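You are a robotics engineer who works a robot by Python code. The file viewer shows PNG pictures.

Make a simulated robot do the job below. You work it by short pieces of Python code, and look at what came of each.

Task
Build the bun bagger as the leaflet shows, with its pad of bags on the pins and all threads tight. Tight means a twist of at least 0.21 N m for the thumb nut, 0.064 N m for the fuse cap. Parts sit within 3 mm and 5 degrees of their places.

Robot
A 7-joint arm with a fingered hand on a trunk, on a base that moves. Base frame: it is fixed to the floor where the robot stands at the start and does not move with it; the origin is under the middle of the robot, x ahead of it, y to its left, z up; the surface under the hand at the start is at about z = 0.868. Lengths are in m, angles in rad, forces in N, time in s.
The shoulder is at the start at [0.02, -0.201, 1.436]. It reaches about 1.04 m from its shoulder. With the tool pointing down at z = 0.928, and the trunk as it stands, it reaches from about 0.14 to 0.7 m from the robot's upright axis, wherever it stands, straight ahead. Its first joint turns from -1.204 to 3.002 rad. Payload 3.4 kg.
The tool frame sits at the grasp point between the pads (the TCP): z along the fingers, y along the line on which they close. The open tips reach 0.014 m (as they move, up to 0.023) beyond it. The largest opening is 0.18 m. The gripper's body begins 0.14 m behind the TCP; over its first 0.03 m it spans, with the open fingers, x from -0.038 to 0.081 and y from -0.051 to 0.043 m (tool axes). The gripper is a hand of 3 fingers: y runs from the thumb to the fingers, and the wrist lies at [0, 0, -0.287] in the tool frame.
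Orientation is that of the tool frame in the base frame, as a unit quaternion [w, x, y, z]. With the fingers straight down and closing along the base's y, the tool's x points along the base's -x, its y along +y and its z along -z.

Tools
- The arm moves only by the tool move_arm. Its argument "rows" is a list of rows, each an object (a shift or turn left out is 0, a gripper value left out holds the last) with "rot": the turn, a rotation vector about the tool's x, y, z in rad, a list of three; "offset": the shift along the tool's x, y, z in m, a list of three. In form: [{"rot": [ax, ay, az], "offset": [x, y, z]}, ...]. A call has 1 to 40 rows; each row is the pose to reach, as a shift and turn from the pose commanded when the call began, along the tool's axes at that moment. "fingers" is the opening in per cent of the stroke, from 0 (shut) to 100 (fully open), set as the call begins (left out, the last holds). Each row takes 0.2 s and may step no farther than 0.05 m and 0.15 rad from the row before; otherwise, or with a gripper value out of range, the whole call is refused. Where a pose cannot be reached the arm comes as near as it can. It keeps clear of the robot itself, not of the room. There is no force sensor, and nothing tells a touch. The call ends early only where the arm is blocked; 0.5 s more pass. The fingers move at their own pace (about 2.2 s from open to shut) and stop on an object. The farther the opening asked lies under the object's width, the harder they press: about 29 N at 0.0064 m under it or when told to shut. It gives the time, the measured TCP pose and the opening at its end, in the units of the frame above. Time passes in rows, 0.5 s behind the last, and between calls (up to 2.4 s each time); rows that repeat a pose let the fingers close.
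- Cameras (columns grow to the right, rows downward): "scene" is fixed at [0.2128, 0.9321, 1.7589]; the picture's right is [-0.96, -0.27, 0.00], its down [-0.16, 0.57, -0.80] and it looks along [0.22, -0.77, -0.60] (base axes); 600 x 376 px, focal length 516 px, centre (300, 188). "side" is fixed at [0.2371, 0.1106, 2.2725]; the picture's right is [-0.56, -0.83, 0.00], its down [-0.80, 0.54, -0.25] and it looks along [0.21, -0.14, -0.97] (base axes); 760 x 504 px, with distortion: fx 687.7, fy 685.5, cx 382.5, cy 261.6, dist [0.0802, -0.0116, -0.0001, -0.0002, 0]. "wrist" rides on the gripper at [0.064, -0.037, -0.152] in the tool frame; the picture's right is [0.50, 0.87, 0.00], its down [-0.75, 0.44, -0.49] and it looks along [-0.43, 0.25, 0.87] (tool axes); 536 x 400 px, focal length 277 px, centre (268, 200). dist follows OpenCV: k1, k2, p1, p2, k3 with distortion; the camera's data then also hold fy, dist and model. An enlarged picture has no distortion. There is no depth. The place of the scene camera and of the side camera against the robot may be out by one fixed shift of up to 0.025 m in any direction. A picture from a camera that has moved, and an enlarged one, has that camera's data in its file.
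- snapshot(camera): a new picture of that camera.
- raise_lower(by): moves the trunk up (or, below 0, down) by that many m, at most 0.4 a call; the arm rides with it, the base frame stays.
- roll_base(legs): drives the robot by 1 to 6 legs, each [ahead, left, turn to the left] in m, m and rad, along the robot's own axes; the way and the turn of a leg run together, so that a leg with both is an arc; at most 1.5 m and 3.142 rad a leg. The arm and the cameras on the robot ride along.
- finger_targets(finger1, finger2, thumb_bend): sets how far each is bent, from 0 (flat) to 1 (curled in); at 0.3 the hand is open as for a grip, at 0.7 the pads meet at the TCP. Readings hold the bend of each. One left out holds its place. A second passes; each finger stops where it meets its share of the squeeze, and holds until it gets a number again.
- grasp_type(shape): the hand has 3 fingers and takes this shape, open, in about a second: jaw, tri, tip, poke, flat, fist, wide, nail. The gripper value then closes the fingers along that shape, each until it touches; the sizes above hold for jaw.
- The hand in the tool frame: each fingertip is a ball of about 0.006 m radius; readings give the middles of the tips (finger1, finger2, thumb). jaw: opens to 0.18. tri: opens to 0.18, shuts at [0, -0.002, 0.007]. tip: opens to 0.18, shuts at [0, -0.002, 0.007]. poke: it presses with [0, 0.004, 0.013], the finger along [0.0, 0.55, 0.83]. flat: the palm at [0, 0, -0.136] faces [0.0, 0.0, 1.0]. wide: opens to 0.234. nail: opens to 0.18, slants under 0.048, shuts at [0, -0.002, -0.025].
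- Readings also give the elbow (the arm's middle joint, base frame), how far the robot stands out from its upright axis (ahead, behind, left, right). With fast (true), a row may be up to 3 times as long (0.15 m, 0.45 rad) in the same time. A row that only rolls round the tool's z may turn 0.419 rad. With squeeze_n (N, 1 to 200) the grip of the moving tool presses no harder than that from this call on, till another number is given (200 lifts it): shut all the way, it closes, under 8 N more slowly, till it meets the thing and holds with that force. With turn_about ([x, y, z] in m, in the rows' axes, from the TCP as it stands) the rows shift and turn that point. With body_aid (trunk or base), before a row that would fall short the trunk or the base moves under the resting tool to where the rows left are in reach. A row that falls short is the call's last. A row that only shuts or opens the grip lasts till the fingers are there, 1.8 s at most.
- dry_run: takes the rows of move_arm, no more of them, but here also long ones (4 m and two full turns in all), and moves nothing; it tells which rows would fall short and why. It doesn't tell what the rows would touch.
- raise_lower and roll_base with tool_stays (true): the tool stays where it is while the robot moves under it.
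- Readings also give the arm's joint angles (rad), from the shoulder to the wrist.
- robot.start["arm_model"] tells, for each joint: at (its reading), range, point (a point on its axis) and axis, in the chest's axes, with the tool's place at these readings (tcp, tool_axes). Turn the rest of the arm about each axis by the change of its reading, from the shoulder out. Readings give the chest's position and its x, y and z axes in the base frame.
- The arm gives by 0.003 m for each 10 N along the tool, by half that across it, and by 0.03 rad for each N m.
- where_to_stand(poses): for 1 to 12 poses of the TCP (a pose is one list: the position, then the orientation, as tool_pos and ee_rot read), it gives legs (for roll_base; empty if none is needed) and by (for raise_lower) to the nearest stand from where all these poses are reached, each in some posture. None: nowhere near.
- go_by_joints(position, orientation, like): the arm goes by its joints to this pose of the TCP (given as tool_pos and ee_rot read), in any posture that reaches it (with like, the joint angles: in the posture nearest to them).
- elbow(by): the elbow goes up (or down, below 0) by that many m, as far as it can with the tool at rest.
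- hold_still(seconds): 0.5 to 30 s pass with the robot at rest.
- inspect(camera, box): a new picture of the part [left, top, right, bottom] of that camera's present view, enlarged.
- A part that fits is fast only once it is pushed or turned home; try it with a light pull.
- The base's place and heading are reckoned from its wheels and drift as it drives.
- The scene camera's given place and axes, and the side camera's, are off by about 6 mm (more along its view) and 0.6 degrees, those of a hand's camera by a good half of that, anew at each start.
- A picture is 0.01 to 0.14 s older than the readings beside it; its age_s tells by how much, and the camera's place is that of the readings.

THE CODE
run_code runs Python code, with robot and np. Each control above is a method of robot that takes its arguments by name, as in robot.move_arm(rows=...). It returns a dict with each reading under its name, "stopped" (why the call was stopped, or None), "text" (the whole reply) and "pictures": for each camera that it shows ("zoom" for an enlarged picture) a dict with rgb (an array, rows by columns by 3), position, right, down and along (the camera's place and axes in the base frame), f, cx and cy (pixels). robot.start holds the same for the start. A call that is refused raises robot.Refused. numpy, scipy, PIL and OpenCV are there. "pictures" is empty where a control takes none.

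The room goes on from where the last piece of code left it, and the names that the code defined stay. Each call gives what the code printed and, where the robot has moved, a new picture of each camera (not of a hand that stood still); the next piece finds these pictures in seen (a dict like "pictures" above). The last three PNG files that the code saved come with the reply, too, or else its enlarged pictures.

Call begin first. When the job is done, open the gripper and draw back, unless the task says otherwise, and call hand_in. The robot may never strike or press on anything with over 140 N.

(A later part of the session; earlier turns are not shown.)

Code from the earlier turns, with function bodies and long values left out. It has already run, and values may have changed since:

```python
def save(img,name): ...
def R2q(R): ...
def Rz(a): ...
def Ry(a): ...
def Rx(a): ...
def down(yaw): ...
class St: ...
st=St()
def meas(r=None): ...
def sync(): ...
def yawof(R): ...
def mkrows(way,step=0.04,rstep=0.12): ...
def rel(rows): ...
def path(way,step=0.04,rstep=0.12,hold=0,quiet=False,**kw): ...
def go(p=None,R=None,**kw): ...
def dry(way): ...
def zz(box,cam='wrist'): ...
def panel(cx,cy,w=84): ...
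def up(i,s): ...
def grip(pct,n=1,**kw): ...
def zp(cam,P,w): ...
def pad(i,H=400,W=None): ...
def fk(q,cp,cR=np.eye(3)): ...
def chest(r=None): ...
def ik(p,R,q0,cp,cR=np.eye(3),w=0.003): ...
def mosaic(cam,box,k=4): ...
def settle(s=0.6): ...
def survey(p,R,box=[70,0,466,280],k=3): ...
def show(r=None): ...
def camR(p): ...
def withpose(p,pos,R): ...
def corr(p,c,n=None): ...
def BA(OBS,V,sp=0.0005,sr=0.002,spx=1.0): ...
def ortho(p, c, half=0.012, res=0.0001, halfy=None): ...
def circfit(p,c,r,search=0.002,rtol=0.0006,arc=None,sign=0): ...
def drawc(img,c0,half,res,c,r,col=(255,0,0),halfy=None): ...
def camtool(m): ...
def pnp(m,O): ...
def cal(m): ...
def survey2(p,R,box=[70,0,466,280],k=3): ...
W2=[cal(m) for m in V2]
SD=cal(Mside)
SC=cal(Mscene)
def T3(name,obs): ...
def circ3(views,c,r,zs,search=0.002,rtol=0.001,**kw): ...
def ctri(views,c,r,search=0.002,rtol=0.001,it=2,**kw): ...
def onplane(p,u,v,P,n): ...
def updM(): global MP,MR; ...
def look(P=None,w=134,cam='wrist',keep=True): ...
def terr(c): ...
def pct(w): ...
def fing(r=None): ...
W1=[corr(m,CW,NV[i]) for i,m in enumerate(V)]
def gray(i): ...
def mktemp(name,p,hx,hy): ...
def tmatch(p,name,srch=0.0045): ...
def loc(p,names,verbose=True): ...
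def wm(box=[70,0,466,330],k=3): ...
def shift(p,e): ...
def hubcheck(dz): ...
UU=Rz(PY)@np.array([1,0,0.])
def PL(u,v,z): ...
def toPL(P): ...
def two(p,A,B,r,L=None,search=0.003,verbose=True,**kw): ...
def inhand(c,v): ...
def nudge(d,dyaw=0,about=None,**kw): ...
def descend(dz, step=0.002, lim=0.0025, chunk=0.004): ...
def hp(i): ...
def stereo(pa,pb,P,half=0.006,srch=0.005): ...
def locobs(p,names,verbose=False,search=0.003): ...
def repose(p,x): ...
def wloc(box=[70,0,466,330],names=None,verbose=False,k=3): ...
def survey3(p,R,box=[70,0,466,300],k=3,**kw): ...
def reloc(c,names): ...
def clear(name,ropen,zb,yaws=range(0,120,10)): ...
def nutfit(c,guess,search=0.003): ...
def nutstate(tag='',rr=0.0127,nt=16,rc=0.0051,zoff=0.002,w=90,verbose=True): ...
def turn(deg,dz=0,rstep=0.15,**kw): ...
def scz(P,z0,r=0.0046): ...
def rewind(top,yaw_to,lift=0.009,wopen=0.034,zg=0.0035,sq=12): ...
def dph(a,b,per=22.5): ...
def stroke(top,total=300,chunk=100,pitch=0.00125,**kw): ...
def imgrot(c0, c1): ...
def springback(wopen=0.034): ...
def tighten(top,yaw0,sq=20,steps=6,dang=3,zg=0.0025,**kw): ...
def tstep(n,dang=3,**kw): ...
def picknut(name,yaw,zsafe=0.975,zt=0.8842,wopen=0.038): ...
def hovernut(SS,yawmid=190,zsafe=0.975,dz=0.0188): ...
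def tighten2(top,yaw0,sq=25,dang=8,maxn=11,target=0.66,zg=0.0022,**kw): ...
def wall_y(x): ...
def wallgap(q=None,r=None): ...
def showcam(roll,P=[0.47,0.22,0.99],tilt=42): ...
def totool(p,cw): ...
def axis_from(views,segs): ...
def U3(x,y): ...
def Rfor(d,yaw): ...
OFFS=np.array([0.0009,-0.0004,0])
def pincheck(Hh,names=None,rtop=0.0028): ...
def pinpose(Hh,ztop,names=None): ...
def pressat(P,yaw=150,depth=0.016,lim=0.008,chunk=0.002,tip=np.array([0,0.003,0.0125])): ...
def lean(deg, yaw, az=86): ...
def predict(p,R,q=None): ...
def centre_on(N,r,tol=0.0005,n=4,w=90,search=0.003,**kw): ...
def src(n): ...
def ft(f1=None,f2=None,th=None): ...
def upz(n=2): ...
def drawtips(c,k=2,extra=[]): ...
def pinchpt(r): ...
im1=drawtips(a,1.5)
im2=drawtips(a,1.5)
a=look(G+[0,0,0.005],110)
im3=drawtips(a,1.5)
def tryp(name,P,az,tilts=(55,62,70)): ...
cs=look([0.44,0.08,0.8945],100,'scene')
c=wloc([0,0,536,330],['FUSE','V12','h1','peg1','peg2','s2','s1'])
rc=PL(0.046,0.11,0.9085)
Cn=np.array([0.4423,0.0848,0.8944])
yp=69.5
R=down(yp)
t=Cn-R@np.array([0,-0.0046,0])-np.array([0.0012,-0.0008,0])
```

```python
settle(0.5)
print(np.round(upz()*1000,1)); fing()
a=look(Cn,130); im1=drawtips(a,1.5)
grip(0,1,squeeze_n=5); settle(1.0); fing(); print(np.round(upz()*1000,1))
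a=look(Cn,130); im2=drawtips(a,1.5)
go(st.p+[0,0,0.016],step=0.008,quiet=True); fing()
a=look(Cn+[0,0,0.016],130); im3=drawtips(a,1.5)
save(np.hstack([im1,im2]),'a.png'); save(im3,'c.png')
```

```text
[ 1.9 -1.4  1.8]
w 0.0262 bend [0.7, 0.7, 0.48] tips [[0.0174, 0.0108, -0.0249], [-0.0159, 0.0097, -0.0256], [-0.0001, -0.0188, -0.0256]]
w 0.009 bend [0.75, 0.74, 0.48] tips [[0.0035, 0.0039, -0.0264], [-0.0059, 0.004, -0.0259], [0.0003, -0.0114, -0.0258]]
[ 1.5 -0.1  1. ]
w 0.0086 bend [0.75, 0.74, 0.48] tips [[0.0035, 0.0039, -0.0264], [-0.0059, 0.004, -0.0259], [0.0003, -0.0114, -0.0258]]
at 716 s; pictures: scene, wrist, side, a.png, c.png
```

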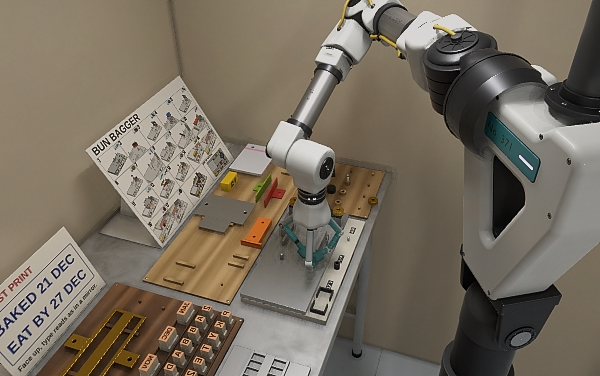

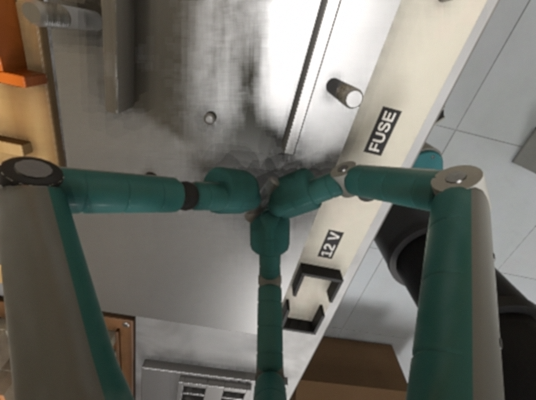

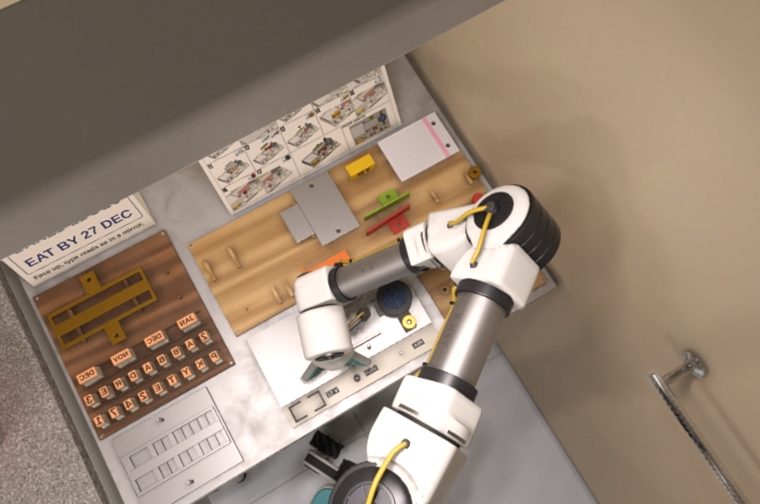

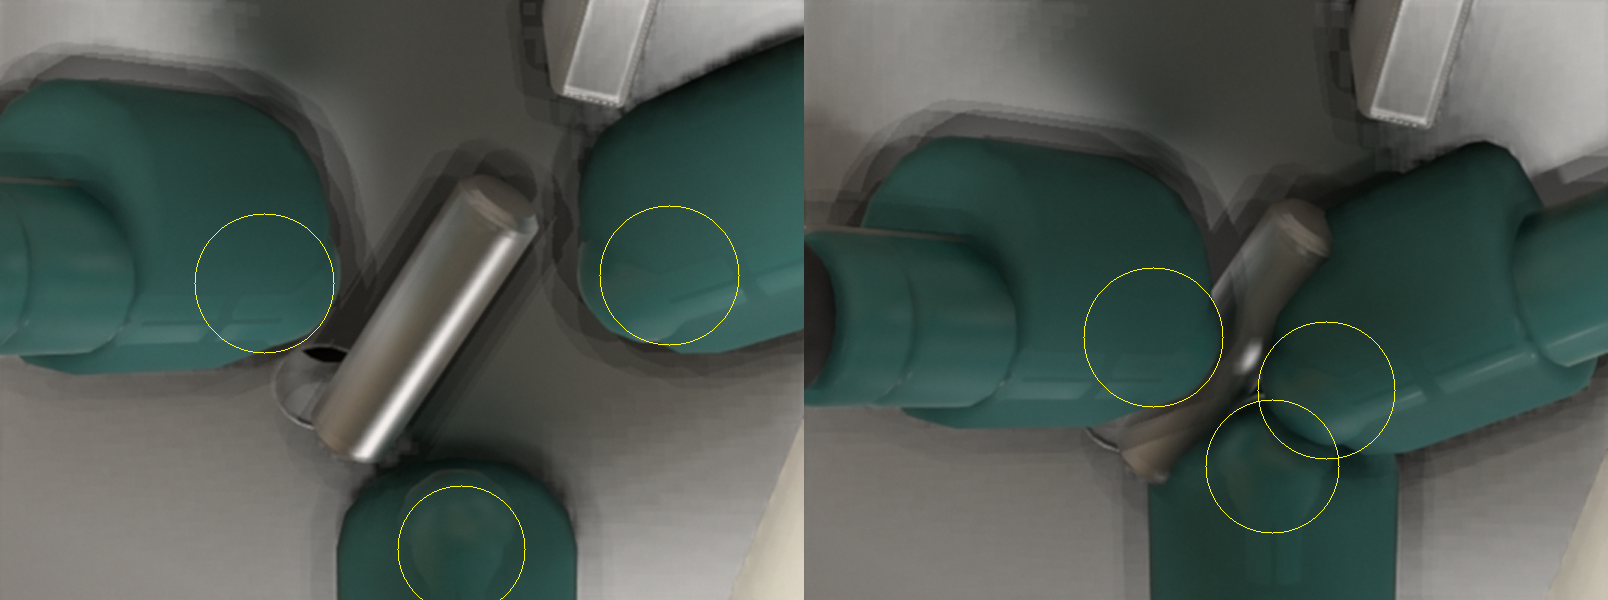

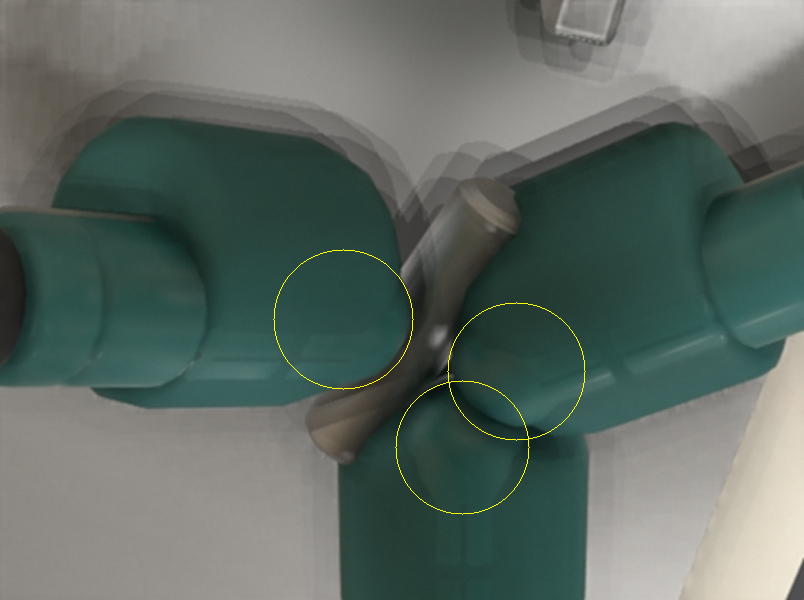

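```python
Rr=down(175.4); RC=PL(0.0427-0.0012,0.110,0.9085+0.0039)
go([st.p[0],st.p[1],0.925],step=0.01,quiet=True)
PIN=np.array([0,-0.004,-0.0222])
t=RC-Rr@PIN-OFFS
go([t[0],t[1],0.925],Rr,step=0.02,rstep=0.15,quiet=True)
go([t[0],t[1],t[2]+0.006],step=0.008,quiet=True); settle(0.6); fing()
c=wloc([0,0,536,330],['FUSE','V12','h1','h2','peg1','peg2','s2','s1'])
a=repose(look(inhand(c,PIN),110),c['x'])
Pw=inhand(c,PIN); print(Pw,toPL(Pw))
cs=look(Pw,70,'scene')
save(np.hstack([ortho(a,Pw,0.025,0.0001),ortho(cs,Pw,0.025,0.0001),ortho(a,np.array([Pw[0],Pw[1],0.9085]),0.025,0.0001)]),'a.png'); save(up(cs['rgb'],1.5),'b.png')
```

```text
w 0.0095 bend [0.75, 0.75, 0.48] tips [[0.0037, 0.0028, -0.027], [-0.0059, 0.0031, -0.0269], [0.0, -0.0125, -0.0255]]
loc [0.4  0.27 0.93] [ 0.03  0.   -0.01] ['FUSE', 'h1', 'h2', 'peg1', 'peg2'] | true tool - cmd [2.46 2.83 4.19] [-0.5  -0.25  0.11]
[0.51852976 0.03829575 0.92255235] [0.04267844 0.11352511 0.92255235]
at 723 s; pictures: scene, wrist, side, a.png, b.png
```

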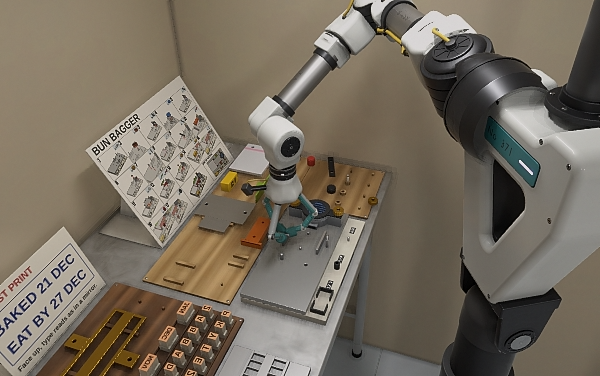

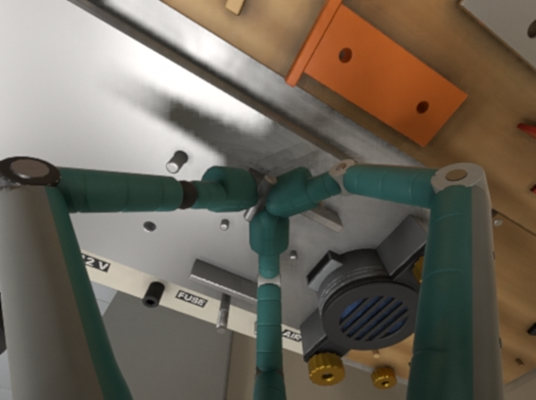

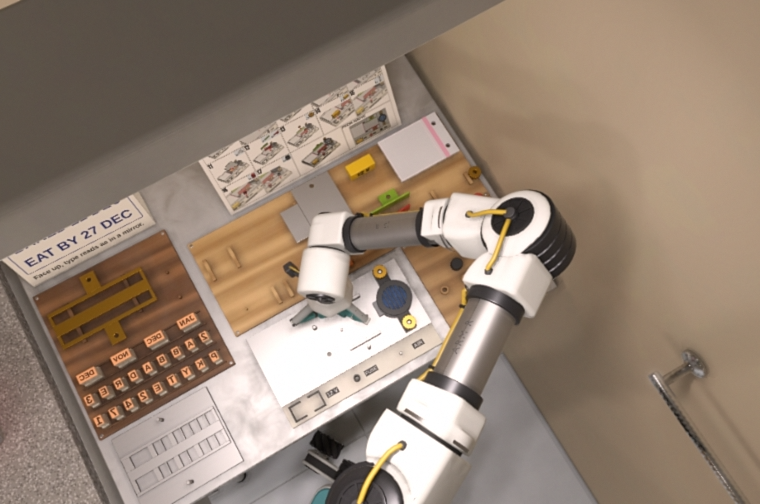

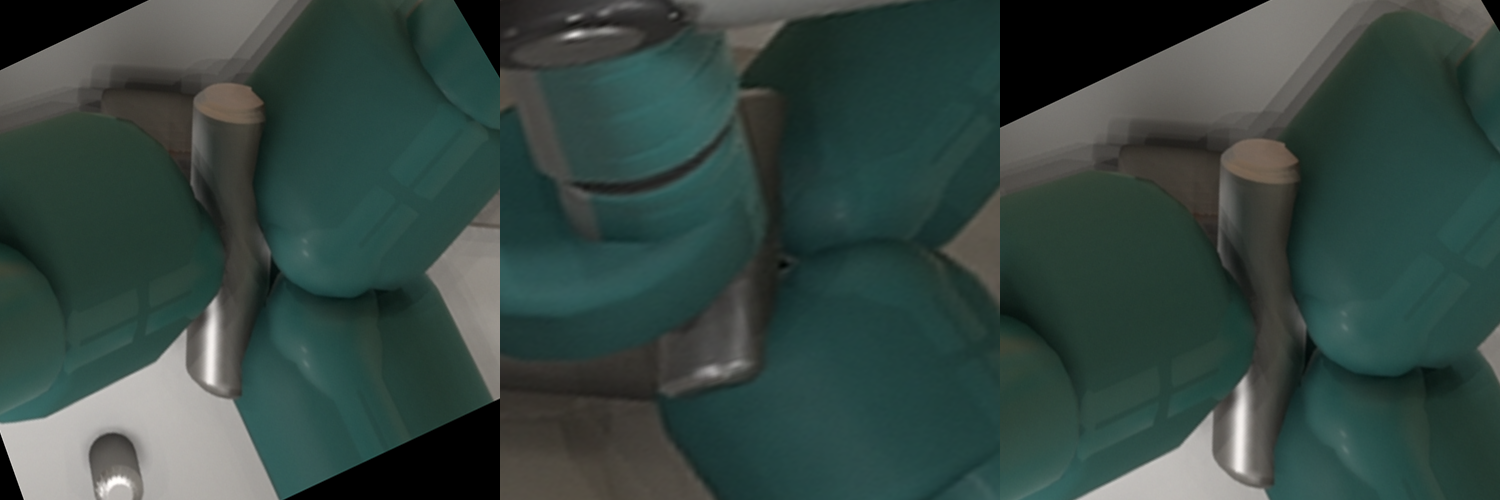

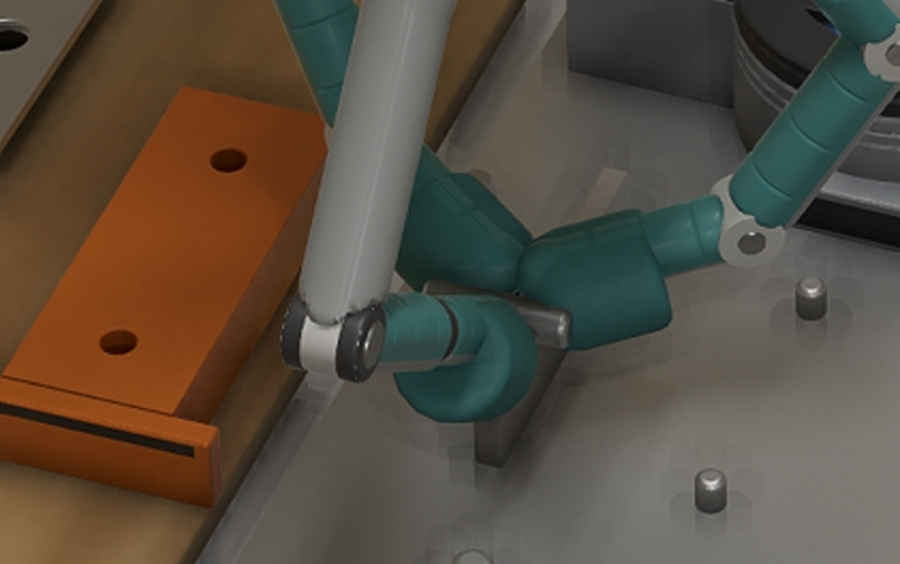

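```python
go(st.p+[0,0,0.03],step=0.01,quiet=True)
Rr=down(-4.6+1.5); RC=PL(0.0427-0.0012,0.110,0.9085+0.0039)
PIN=np.array([0.0004,-0.006,-0.0222])
t=RC-Rr@PIN-OFFS
path([([t[0],t[1],st.p[2]],down(85)),([t[0],t[1],st.p[2]],Rr)],rstep=0.17,quiet=True)
go([t[0],t[1],t[2]+0.014],step=0.008,quiet=True); settle(0.6); fing(); print(st.r['joint angles'])
c=wloc([0,0,536,330],['FUSE','V12','h1','h2','peg1','peg2','s2','s1'])
a=repose(look(inhand(c,PIN),110),c['x'])
Pw=inhand(c,PIN); print(Pw,toPL(Pw))
cs=look(Pw,70,'scene')
save(np.hstack([ortho(a,Pw,0.025,0.0001),ortho(cs,Pw,0.025,0.0001),ortho(a,np.array([Pw[0],Pw[1],0.9085]),0.025,0.0001)]),'a.png'); save(up(cs['rgb'],1.5),'b.png')
```

```text
w 0.0085 bend [0.75, 0.74, 0.48] tips [[0.0037, 0.0042, -0.026], [-0.0056, 0.0036, -0.0259], [0.0001, -0.0127, -0.0258]]
[0.991, 1.651, -1.653, 1.97, -1.822, 0.953, 2.489]
loc [-1.38 -0.1   0.2 ] [ 0.    0.01 -0.01] ['h2', 'peg1', 'peg2'] | true tool - cmd [ 0.59 -1.26  0.34] [0.13 0.09 0.08]
[0.5168011  0.03396499 0.92672619] [0.04130267 0.10906966 0.92672619]
at 731 s; pictures: scene, wrist, side, a.png, b.png
```

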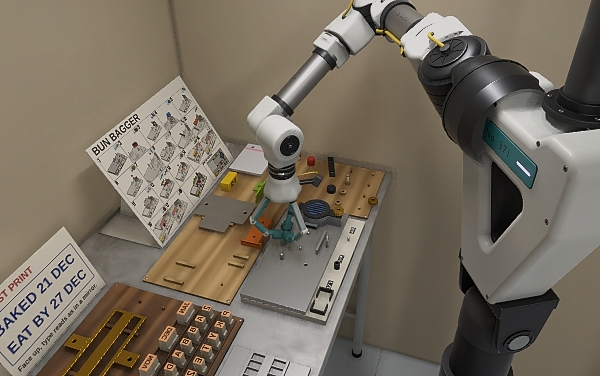

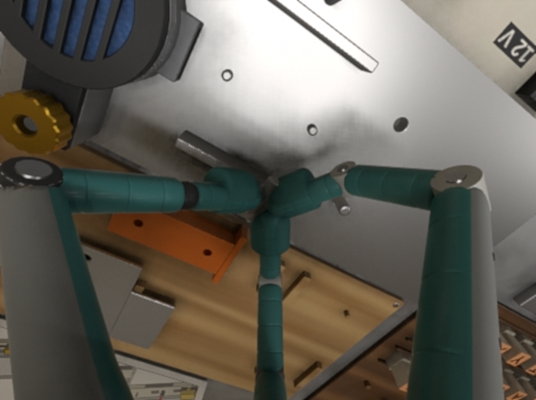

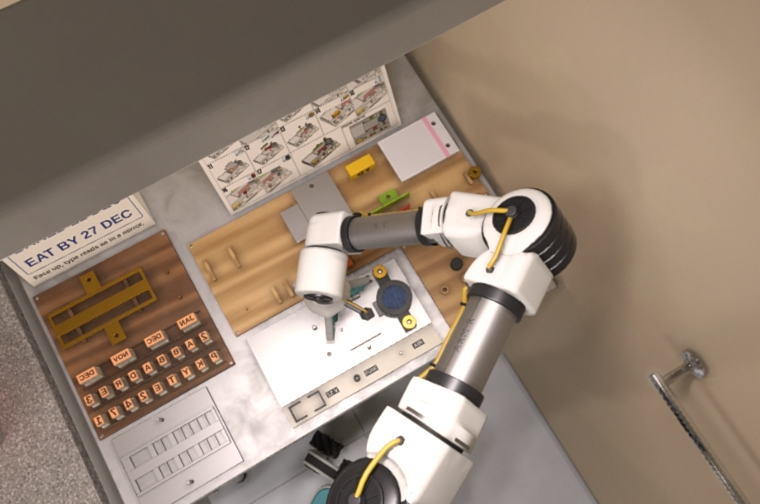

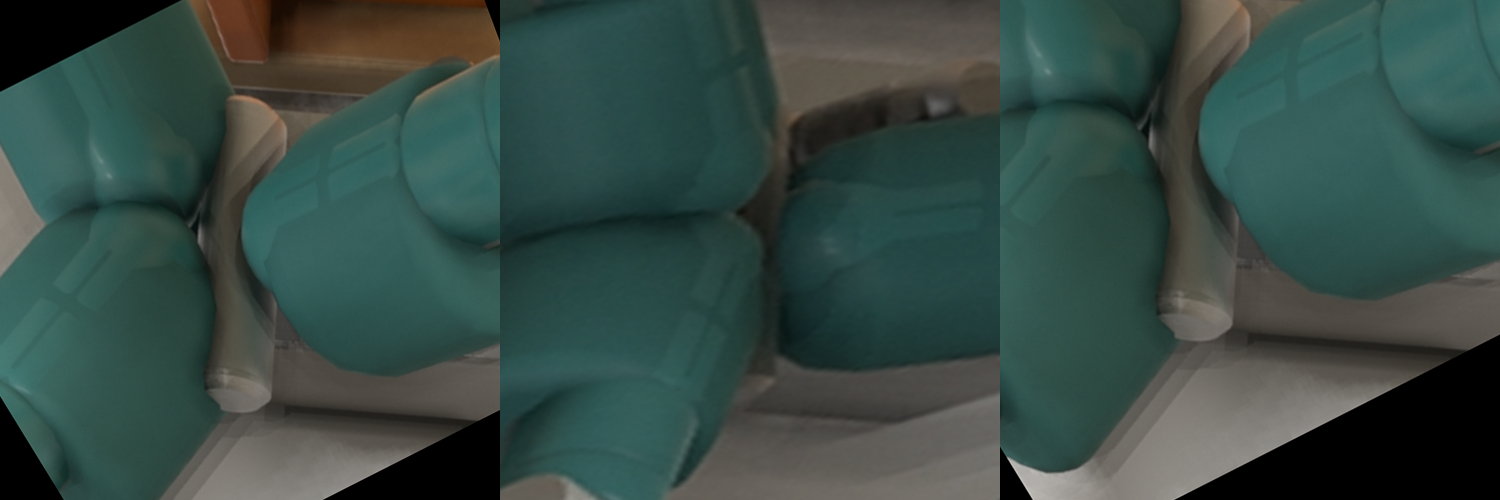

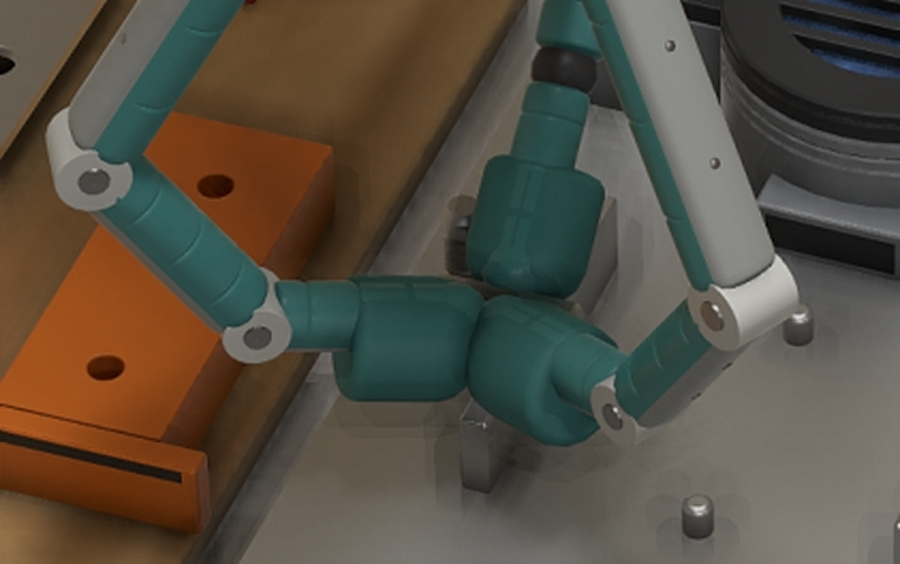

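```python
go([st.p[0]+0.0006,st.p[1],0.8935],step=0.004,quiet=True)
c=wloc([0,0,536,330],['FUSE','V12','h1','h2','peg1','peg2','s2','s1']); Pw=inhand(c,PIN); print(toPL(Pw))
e=0.0420-toPL(Pw)[0]
go([st.p[0]+e*0.7,st.p[1],0.8905],step=0.0015,quiet=True); settle(0.5)
c=wloc([0,0,536,330],['FUSE','V12','h1','h2','peg1','peg2','s2','s1']); Pw=inhand(c,PIN); print(toPL(Pw)); fing()
a=repose(look(inhand(c,PIN),110),c['x']); RCc=PL(0.0427,0.11,0.9124)
save(np.hstack([ortho(a,RCc,0.025,0.0001),ortho(a,RCc-[0,0,0.0039],0.025,0.0001)]),'a.png')
```

```text
loc [-0.31  0.02  0.23] [ 0.02 -0.   -0.07] ['h1', 'h2', 'peg1', 'peg2'] | true tool - cmd [ 0.26 -0.83  0.48] [0.12 0.15 0.12]
[0.04157267 0.1095324  0.91617389]
loc [-1.32 -0.68  0.29] [ 0.    0.01 -0.02] ['h1', 'h2', 'peg1', 'peg2'] | true tool - cmd [ 1.09 -0.94  0.7 ] [0.13 0.11 0.07]
[0.04268427 0.10949851 0.91339171]
w 0.0045 bend [0.75, 0.75, 0.48] tips [[0.0028, 0.0016, -0.0249], [-0.0045, 0.0034, -0.0262], [0.0, -0.0091, -0.0272]]
at 734 s; pictures: scene, wrist, side, a.png
```

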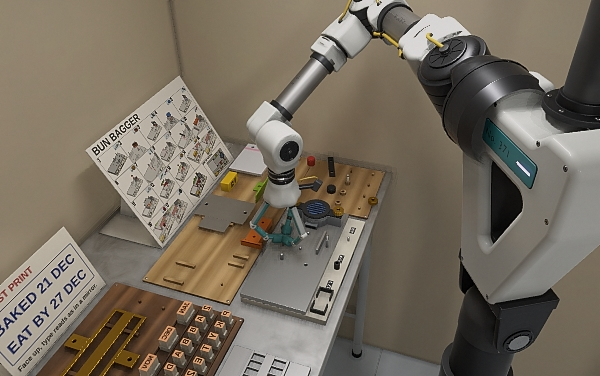

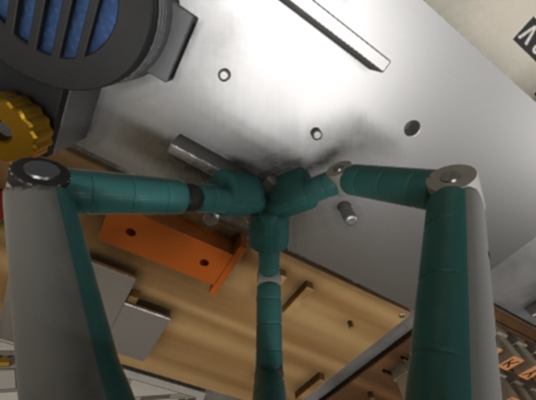

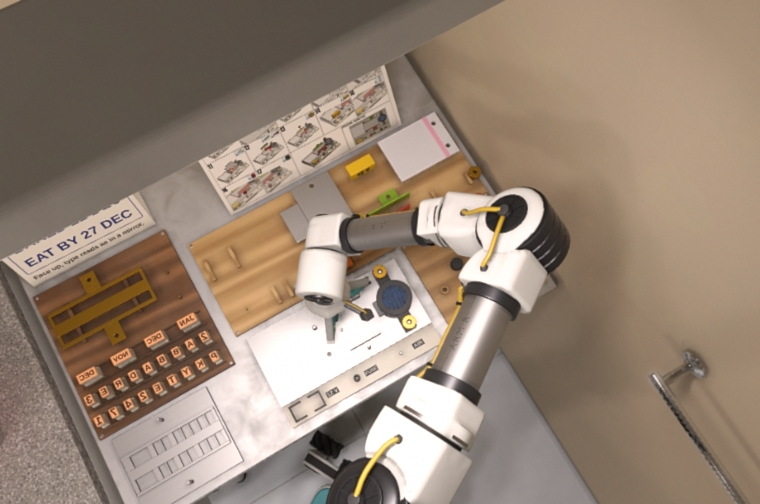

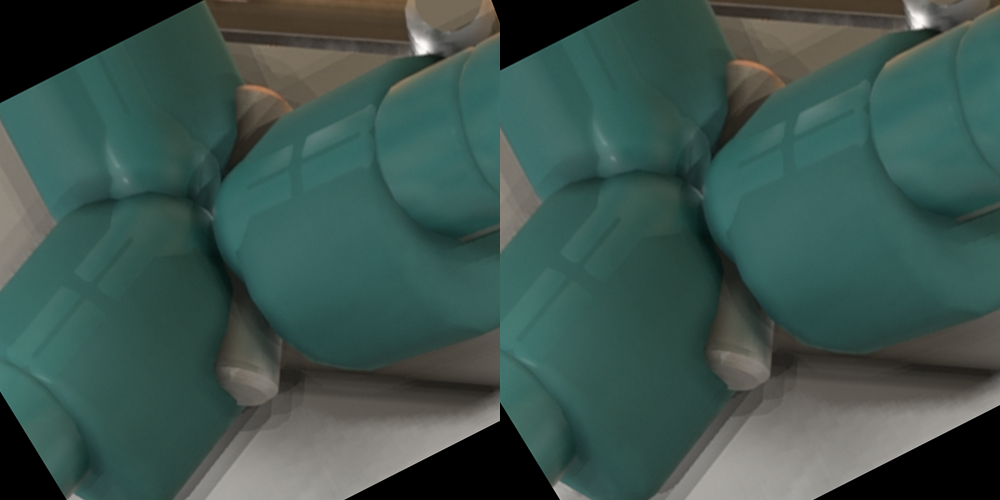

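```python
go(st.p-UU*0.002,step=0.001,quiet=True); settle(0.5)
c=wloc([0,0,536,330],['FUSE','V12','h1','h2','peg1','peg2','s2','s1']); fing()
a=repose(look(inhand(c,PIN),110),c['x']); im1=ortho(a,RCc,0.025,0.0001)
grip(pct(0.014),1); settle(0.5); fing()
a=repose(look(inhand(c,PIN),110),c['x']); im2=ortho(a,RCc,0.025,0.0001)
grip(pct(0.028),1); settle(0.8); fing()
a=repose(look(inhand(c,PIN),110),c['x']); im3=ortho(a,RCc,0.025,0.0001)
save(np.hstack([im1,im2,im3]),'a.png')
```

```text
loc [-0.5  -0.81  0.77] [ 0.    0.01 -0.02] ['h1', 'h2', 'peg1', 'peg2'] | true tool - cmd [ 1.06 -0.68  0.52] [0.08 0.05 0.06]
w 0.0041 bend [0.75, 0.75, 0.48] tips [[0.0028, 0.0016, -0.0249], [-0.0045, 0.0034, -0.0262], [0.0, -0.0091, -0.0272]]
w 0.0145 bend [0.72, 0.72, 0.48] tips [[0.0118, 0.0053, -0.023], [-0.0124, 0.007, -0.0248], [0.0002, -0.0128, -0.0251]]
w 0.0278 bend [0.69, 0.69, 0.48] tips [[0.0187, 0.0101, -0.0243], [-0.0161, 0.0099, -0.0247], [0.0009, -0.021, -0.0238]]
at 738 s; pictures: scene, wrist, side, a.png
```

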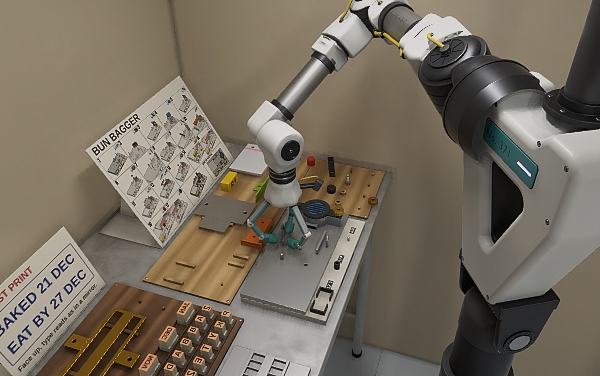

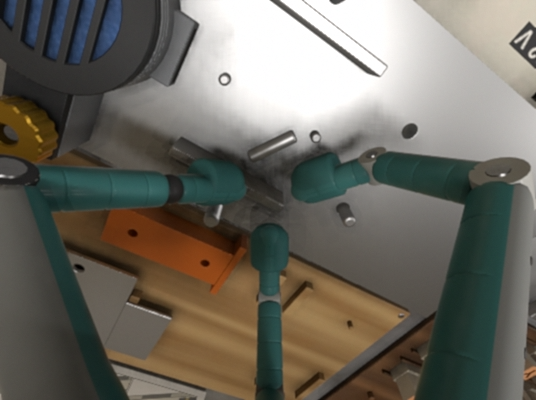

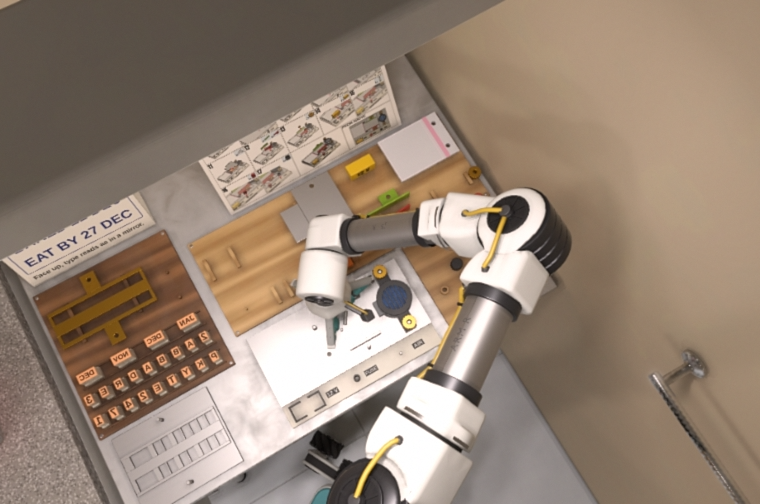

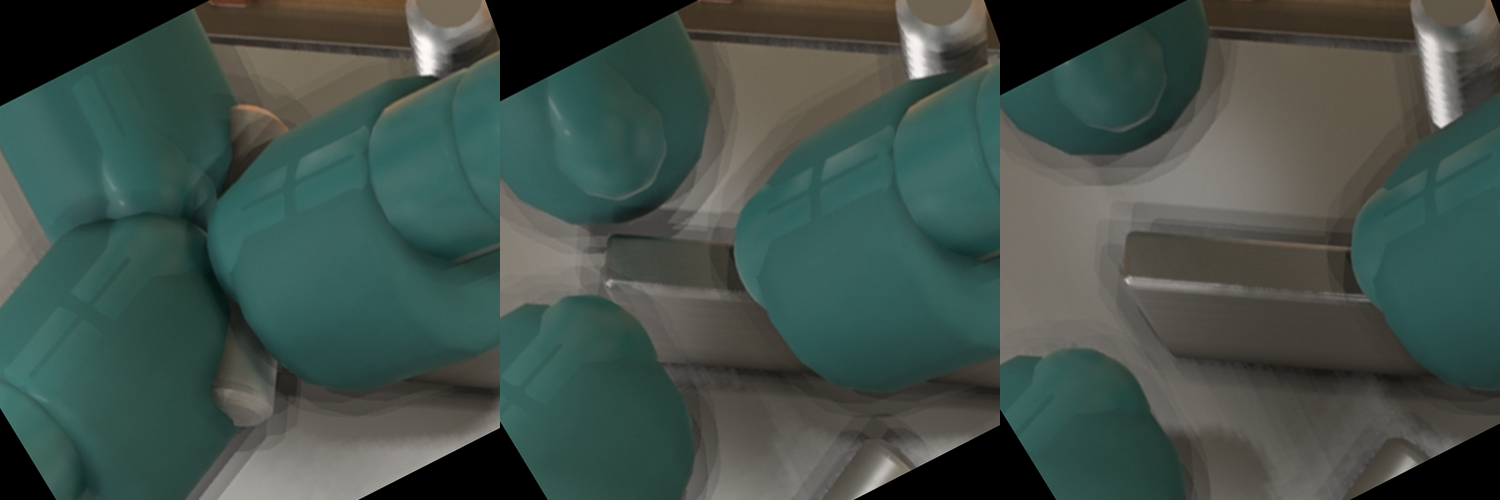

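```python
go(st.p+[0,0,0.035],step=0.01,quiet=True,fingers=pct(0.045))
go([0.485,0.06,0.945],down(60),rstep=0.17,quiet=True); settle(0.8)
c=wloc([0,0,536,330],['FUSE','V12','h1','h2','peg1','peg2','s2','s1'])
save(ortho(c,np.array([0.49,0.03,0.8944]),0.04,0.0001),'a.png')
e=PL(0,0.29,0.8905); print(e)
sd=cal(mosaic('side',[100,300,380,504],3)); sc=cal(mosaic('scene',[150,250,350,376],4))
save(np.hstack([ortho(sd,e+[0,0.06,0],0.14,0.0004),ortho(sc,e+[0,0.06,0],0.14,0.0004)]),'b.png'); save(sc['rgb'],'c.png')
```

```text
Traceback (most recent call last):
  File "code120", line 2, in <module>
    go([0.485,0.06,0.945],down(60),rstep=0.17,quiet=True); settle(0.8)
    ~~^^^^^^^^^^^^^^^^^^^^^^^^^^^^^^^^^^^^^^^^^^^^^^^^^^^
  File "code4", line 54, in go
    return path([(st.p if p is None else np.array(p,float), st.R if R is None else R)],**kw)
  File "code4", line 46, in path
    r=robot.move_arm(rows=rel(ch),**kw); st.r=r
Refused: row 1 steps farther than a row can; nothing moved
at 740 s; pictures: scene, wrist, side
```

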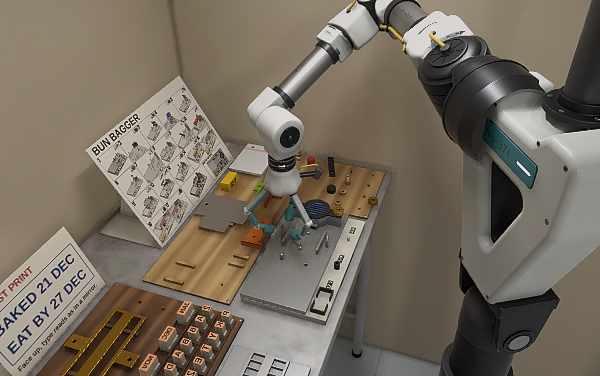

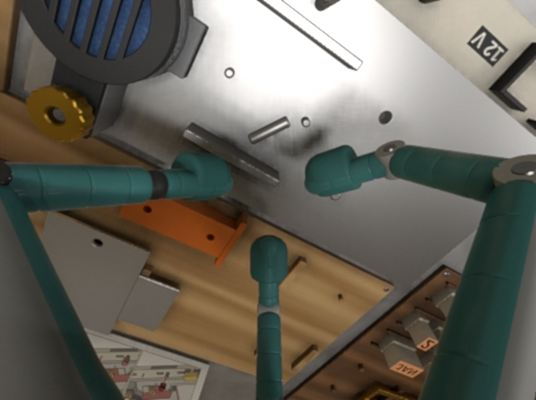

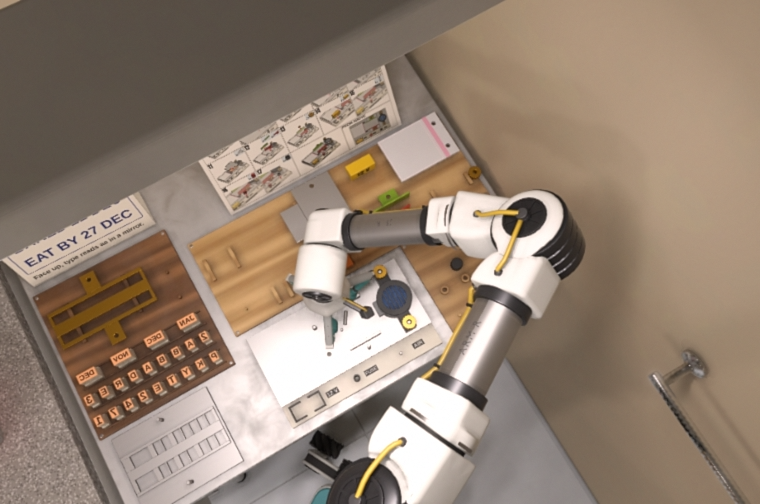

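```python
settle(0.5)
c=wloc([0,0,536,330],['FUSE','V12','h1','h2','peg1','peg2','s2','s1'])
save(ortho(c,np.array([0.49,0.03,0.8944]),0.04,0.0001),'a.png')
e=PL(0,0.29,0.8905); print(e)
sd=cal(mosaic('side',[100,300,380,504],3)); sc=cal(mosaic('scene',[150,250,350,376],4))
save(np.hstack([ortho(sd,e+[0,0.06,0],0.14,0.0004),ortho(sc,e+[0,0.06,0],0.14,0.0004)]),'b.png'); save(sc['rgb'],'c.png')
```

```text
loc [-1.58 -0.45  0.07] [ 0.01  0.03 -0.01] ['V12', 'h2', 'peg1', 'peg2'] | true tool - cmd [ 0.66 -0.72  0.33] [0.13 0.16 0.12]
[0.49014189 0.21762496 0.8905    ]
at 740 s; pictures: scene, wrist, side, a.png, b.png, c.png
```

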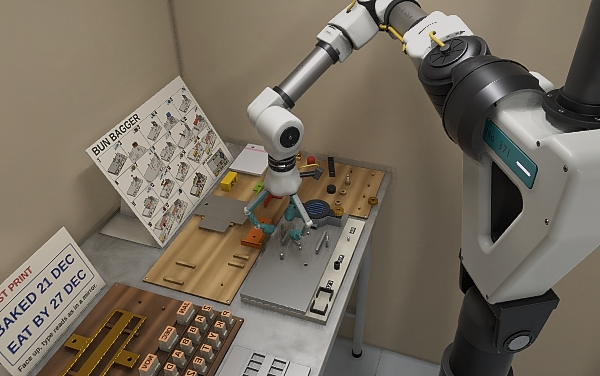

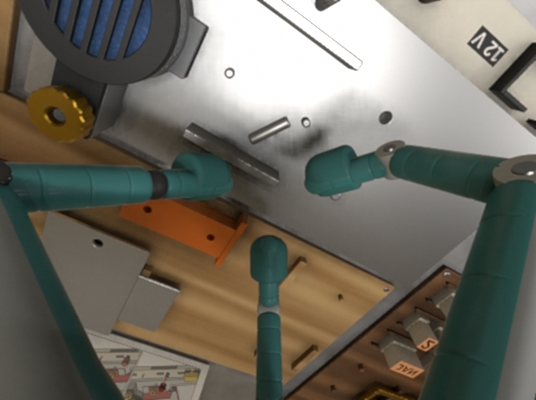

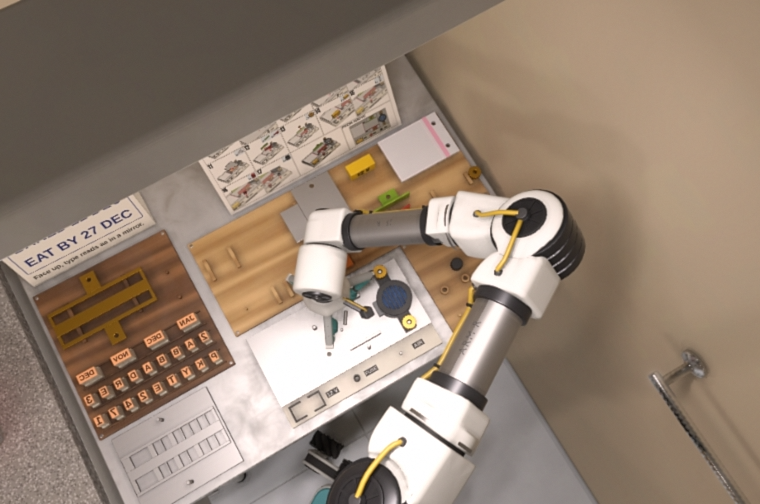

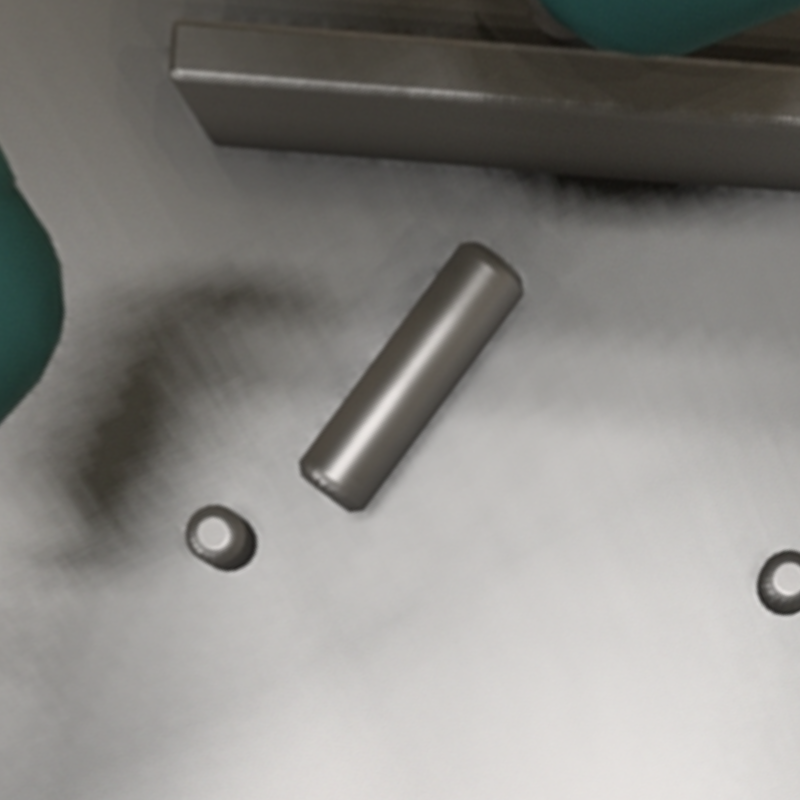

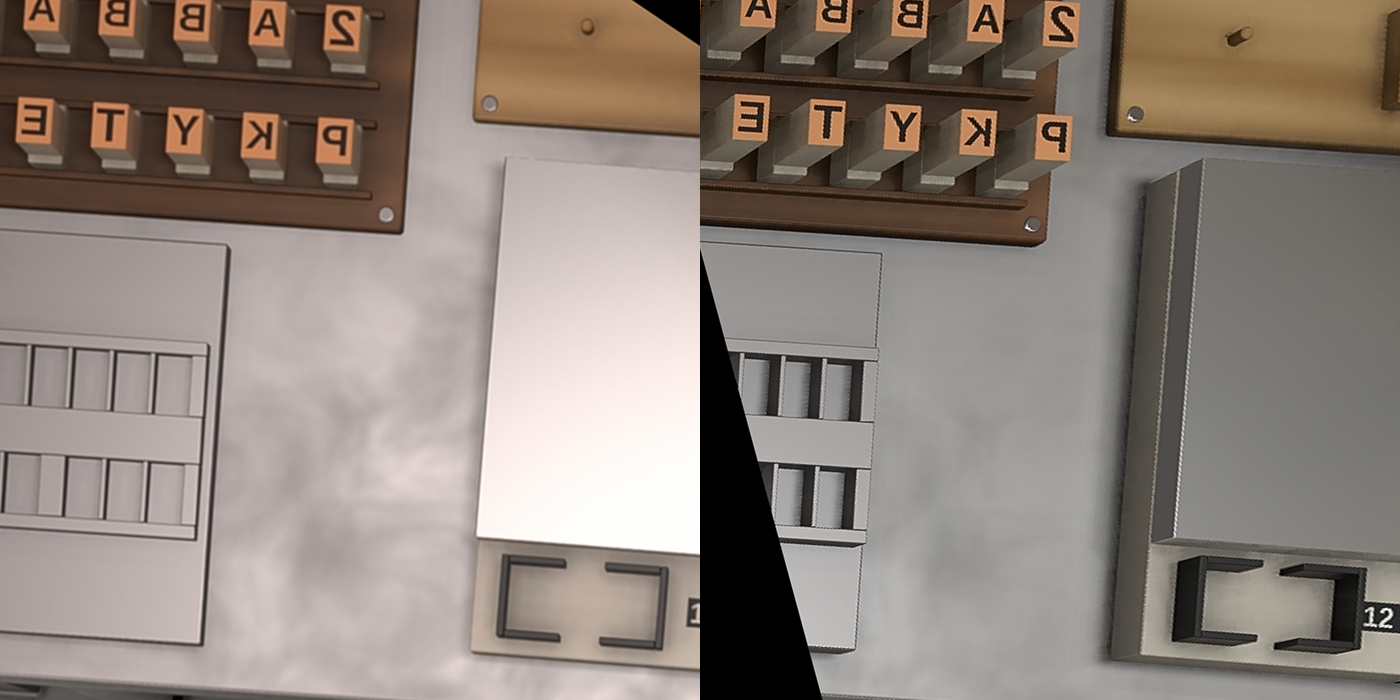

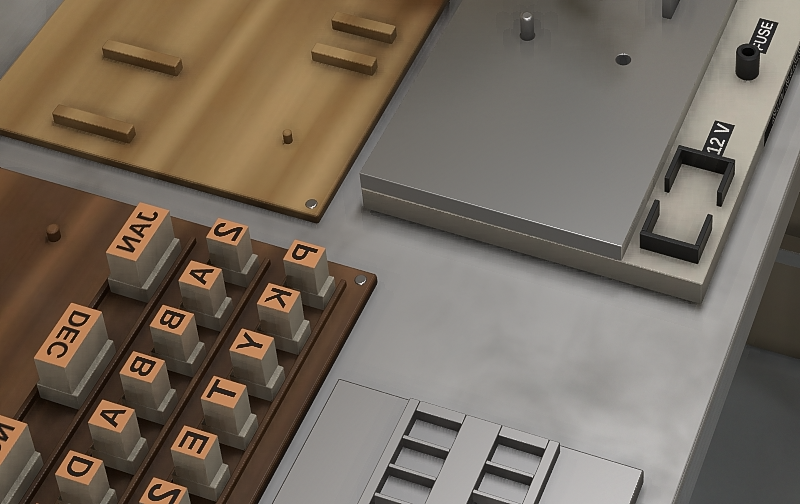

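```python
Cn=np.array([0.4923,0.0287,0.8944]); yp=143
go([st.p[0],st.p[1],0.975],step=0.02,quiet=True)
r=robot.grasp_type(shape='jaw'); st.r=r
R=down(yp); t=Cn-R@np.array([0,-0.0046,0])-np.array([0.0012,-0.0008,0])
path([([t[0],t[1],0.975],down(70)),([t[0],t[1],0.975],R)],quiet=True,fingers=pct(0.024),rstep=0.14,squeeze_n=200)
go([t[0],t[1],0.925],quiet=True,step=0.015); settle(0.6); fing()
c=wloc([0,0,536,330],['FUSE','V12','h1','h2','peg1','peg2','s2','s1'])
save(ortho(c,Cn,0.025,0.0001),'b.png')
go([t[0],t[1],0.908],step=0.006,quiet=True); go([t[0],t[1],0.9030],step=0.002,quiet=True); settle(0.5)
print(np.round(upz()*1000,1)); fing()
a=look(Cn,110); im1=drawtips(a,1.5); save(im1,'a.png')
```

```text
w 0.0232 bend [0.65, 0.65, 0.65] tips [[0.0149, 0.0091, 0.007], [-0.0164, 0.0094, 0.0068], [-0.0006, -0.0189, 0.0076]]
loc [0.88 0.36 1.2 ] [ 0.04  0.06 -0.02] ['V12', 'h1', 'h2', 'peg1', 'peg2', 's2'] | true tool - cmd [ 0.07 -0.93  0.95] [-0.14  0.24 -0.26]
[-0.2 -1.3  2.4]
w 0.0241 bend [0.65, 0.65, 0.65] tips [[0.0149, 0.0091, 0.007], [-0.016, 0.0102, 0.0072], [-0.0007, -0.0182, 0.0074]]
at 751 s; pictures: scene, wrist, side, b.png, a.png
```

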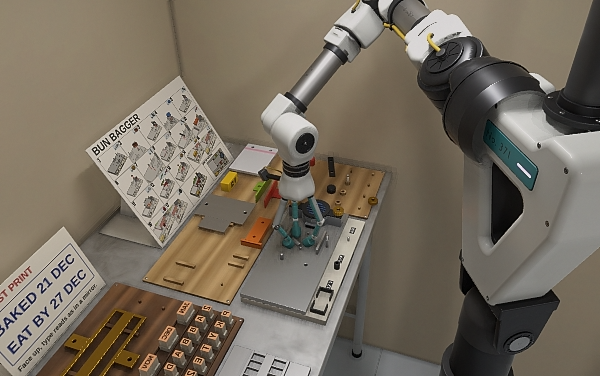

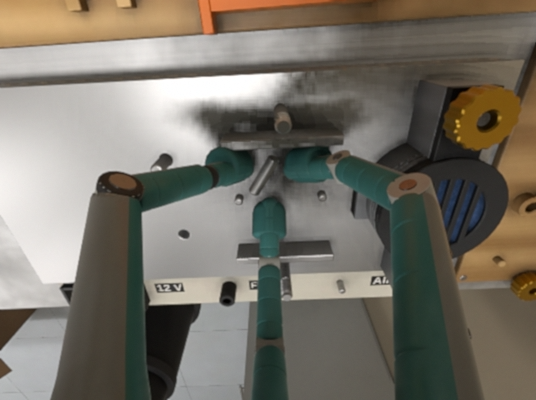

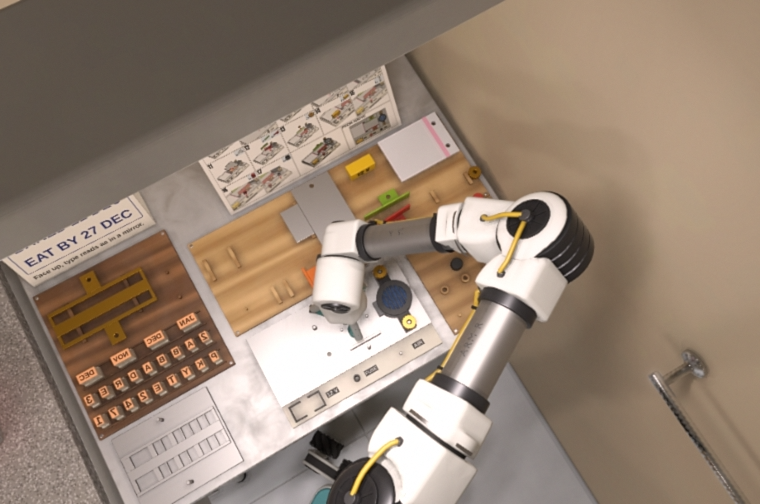

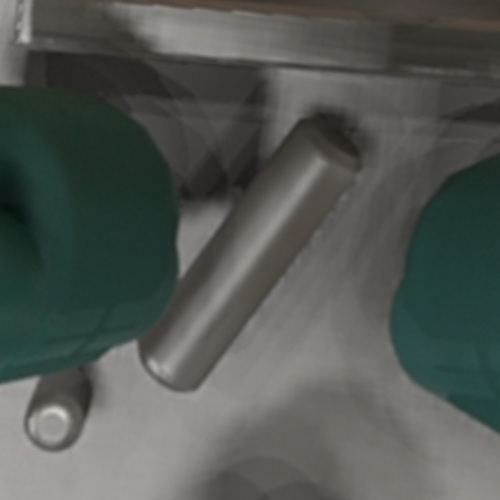

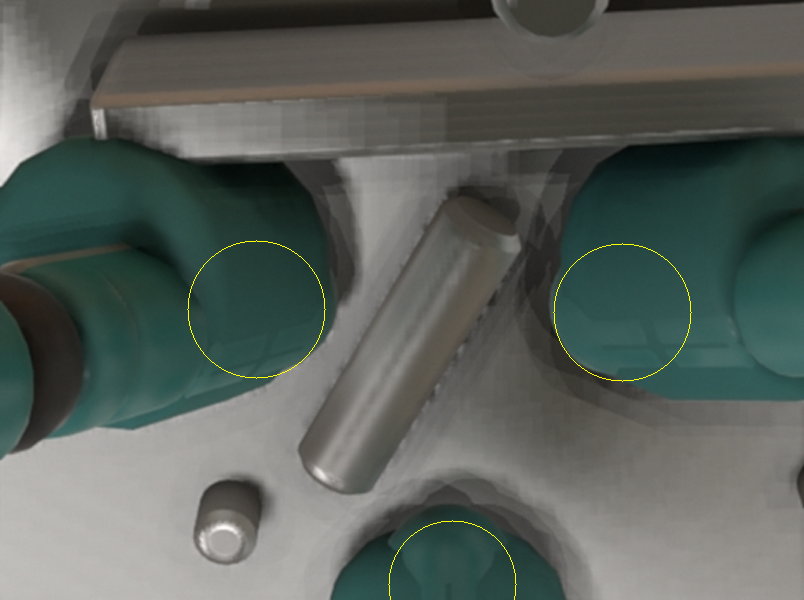

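```python
go(st.p+[0,0,0.0006],quiet=True)
grip(0,1,squeeze_n=5); settle(0.6); fing(); print(np.round(upz()*1000,1))
a=look(Cn,110); im2=drawtips(a,1.5)
go(st.p+[0,0,0.008],step=0.004,quiet=True); fing()
a=look(Cn+[0,0,0.008],110); im3=drawtips(a,1.5)
save(np.hstack([im2,im3]),'a.png')
```

```text
w 0.0071 bend [0.7, 0.7, 0.67] tips [[0.0055, 0.0033, 0.0072], [-0.0063, 0.0029, 0.008], [-0.0002, -0.0132, 0.0078]]
[-0.8 -0.9  2.8]
w 0.0091 bend [0.7, 0.7, 0.66] tips [[0.0049, 0.0027, 0.007], [-0.0049, 0.003, 0.0068], [0.0, -0.0121, 0.0058]]
at 754 s; pictures: scene, wrist, side, a.png
```

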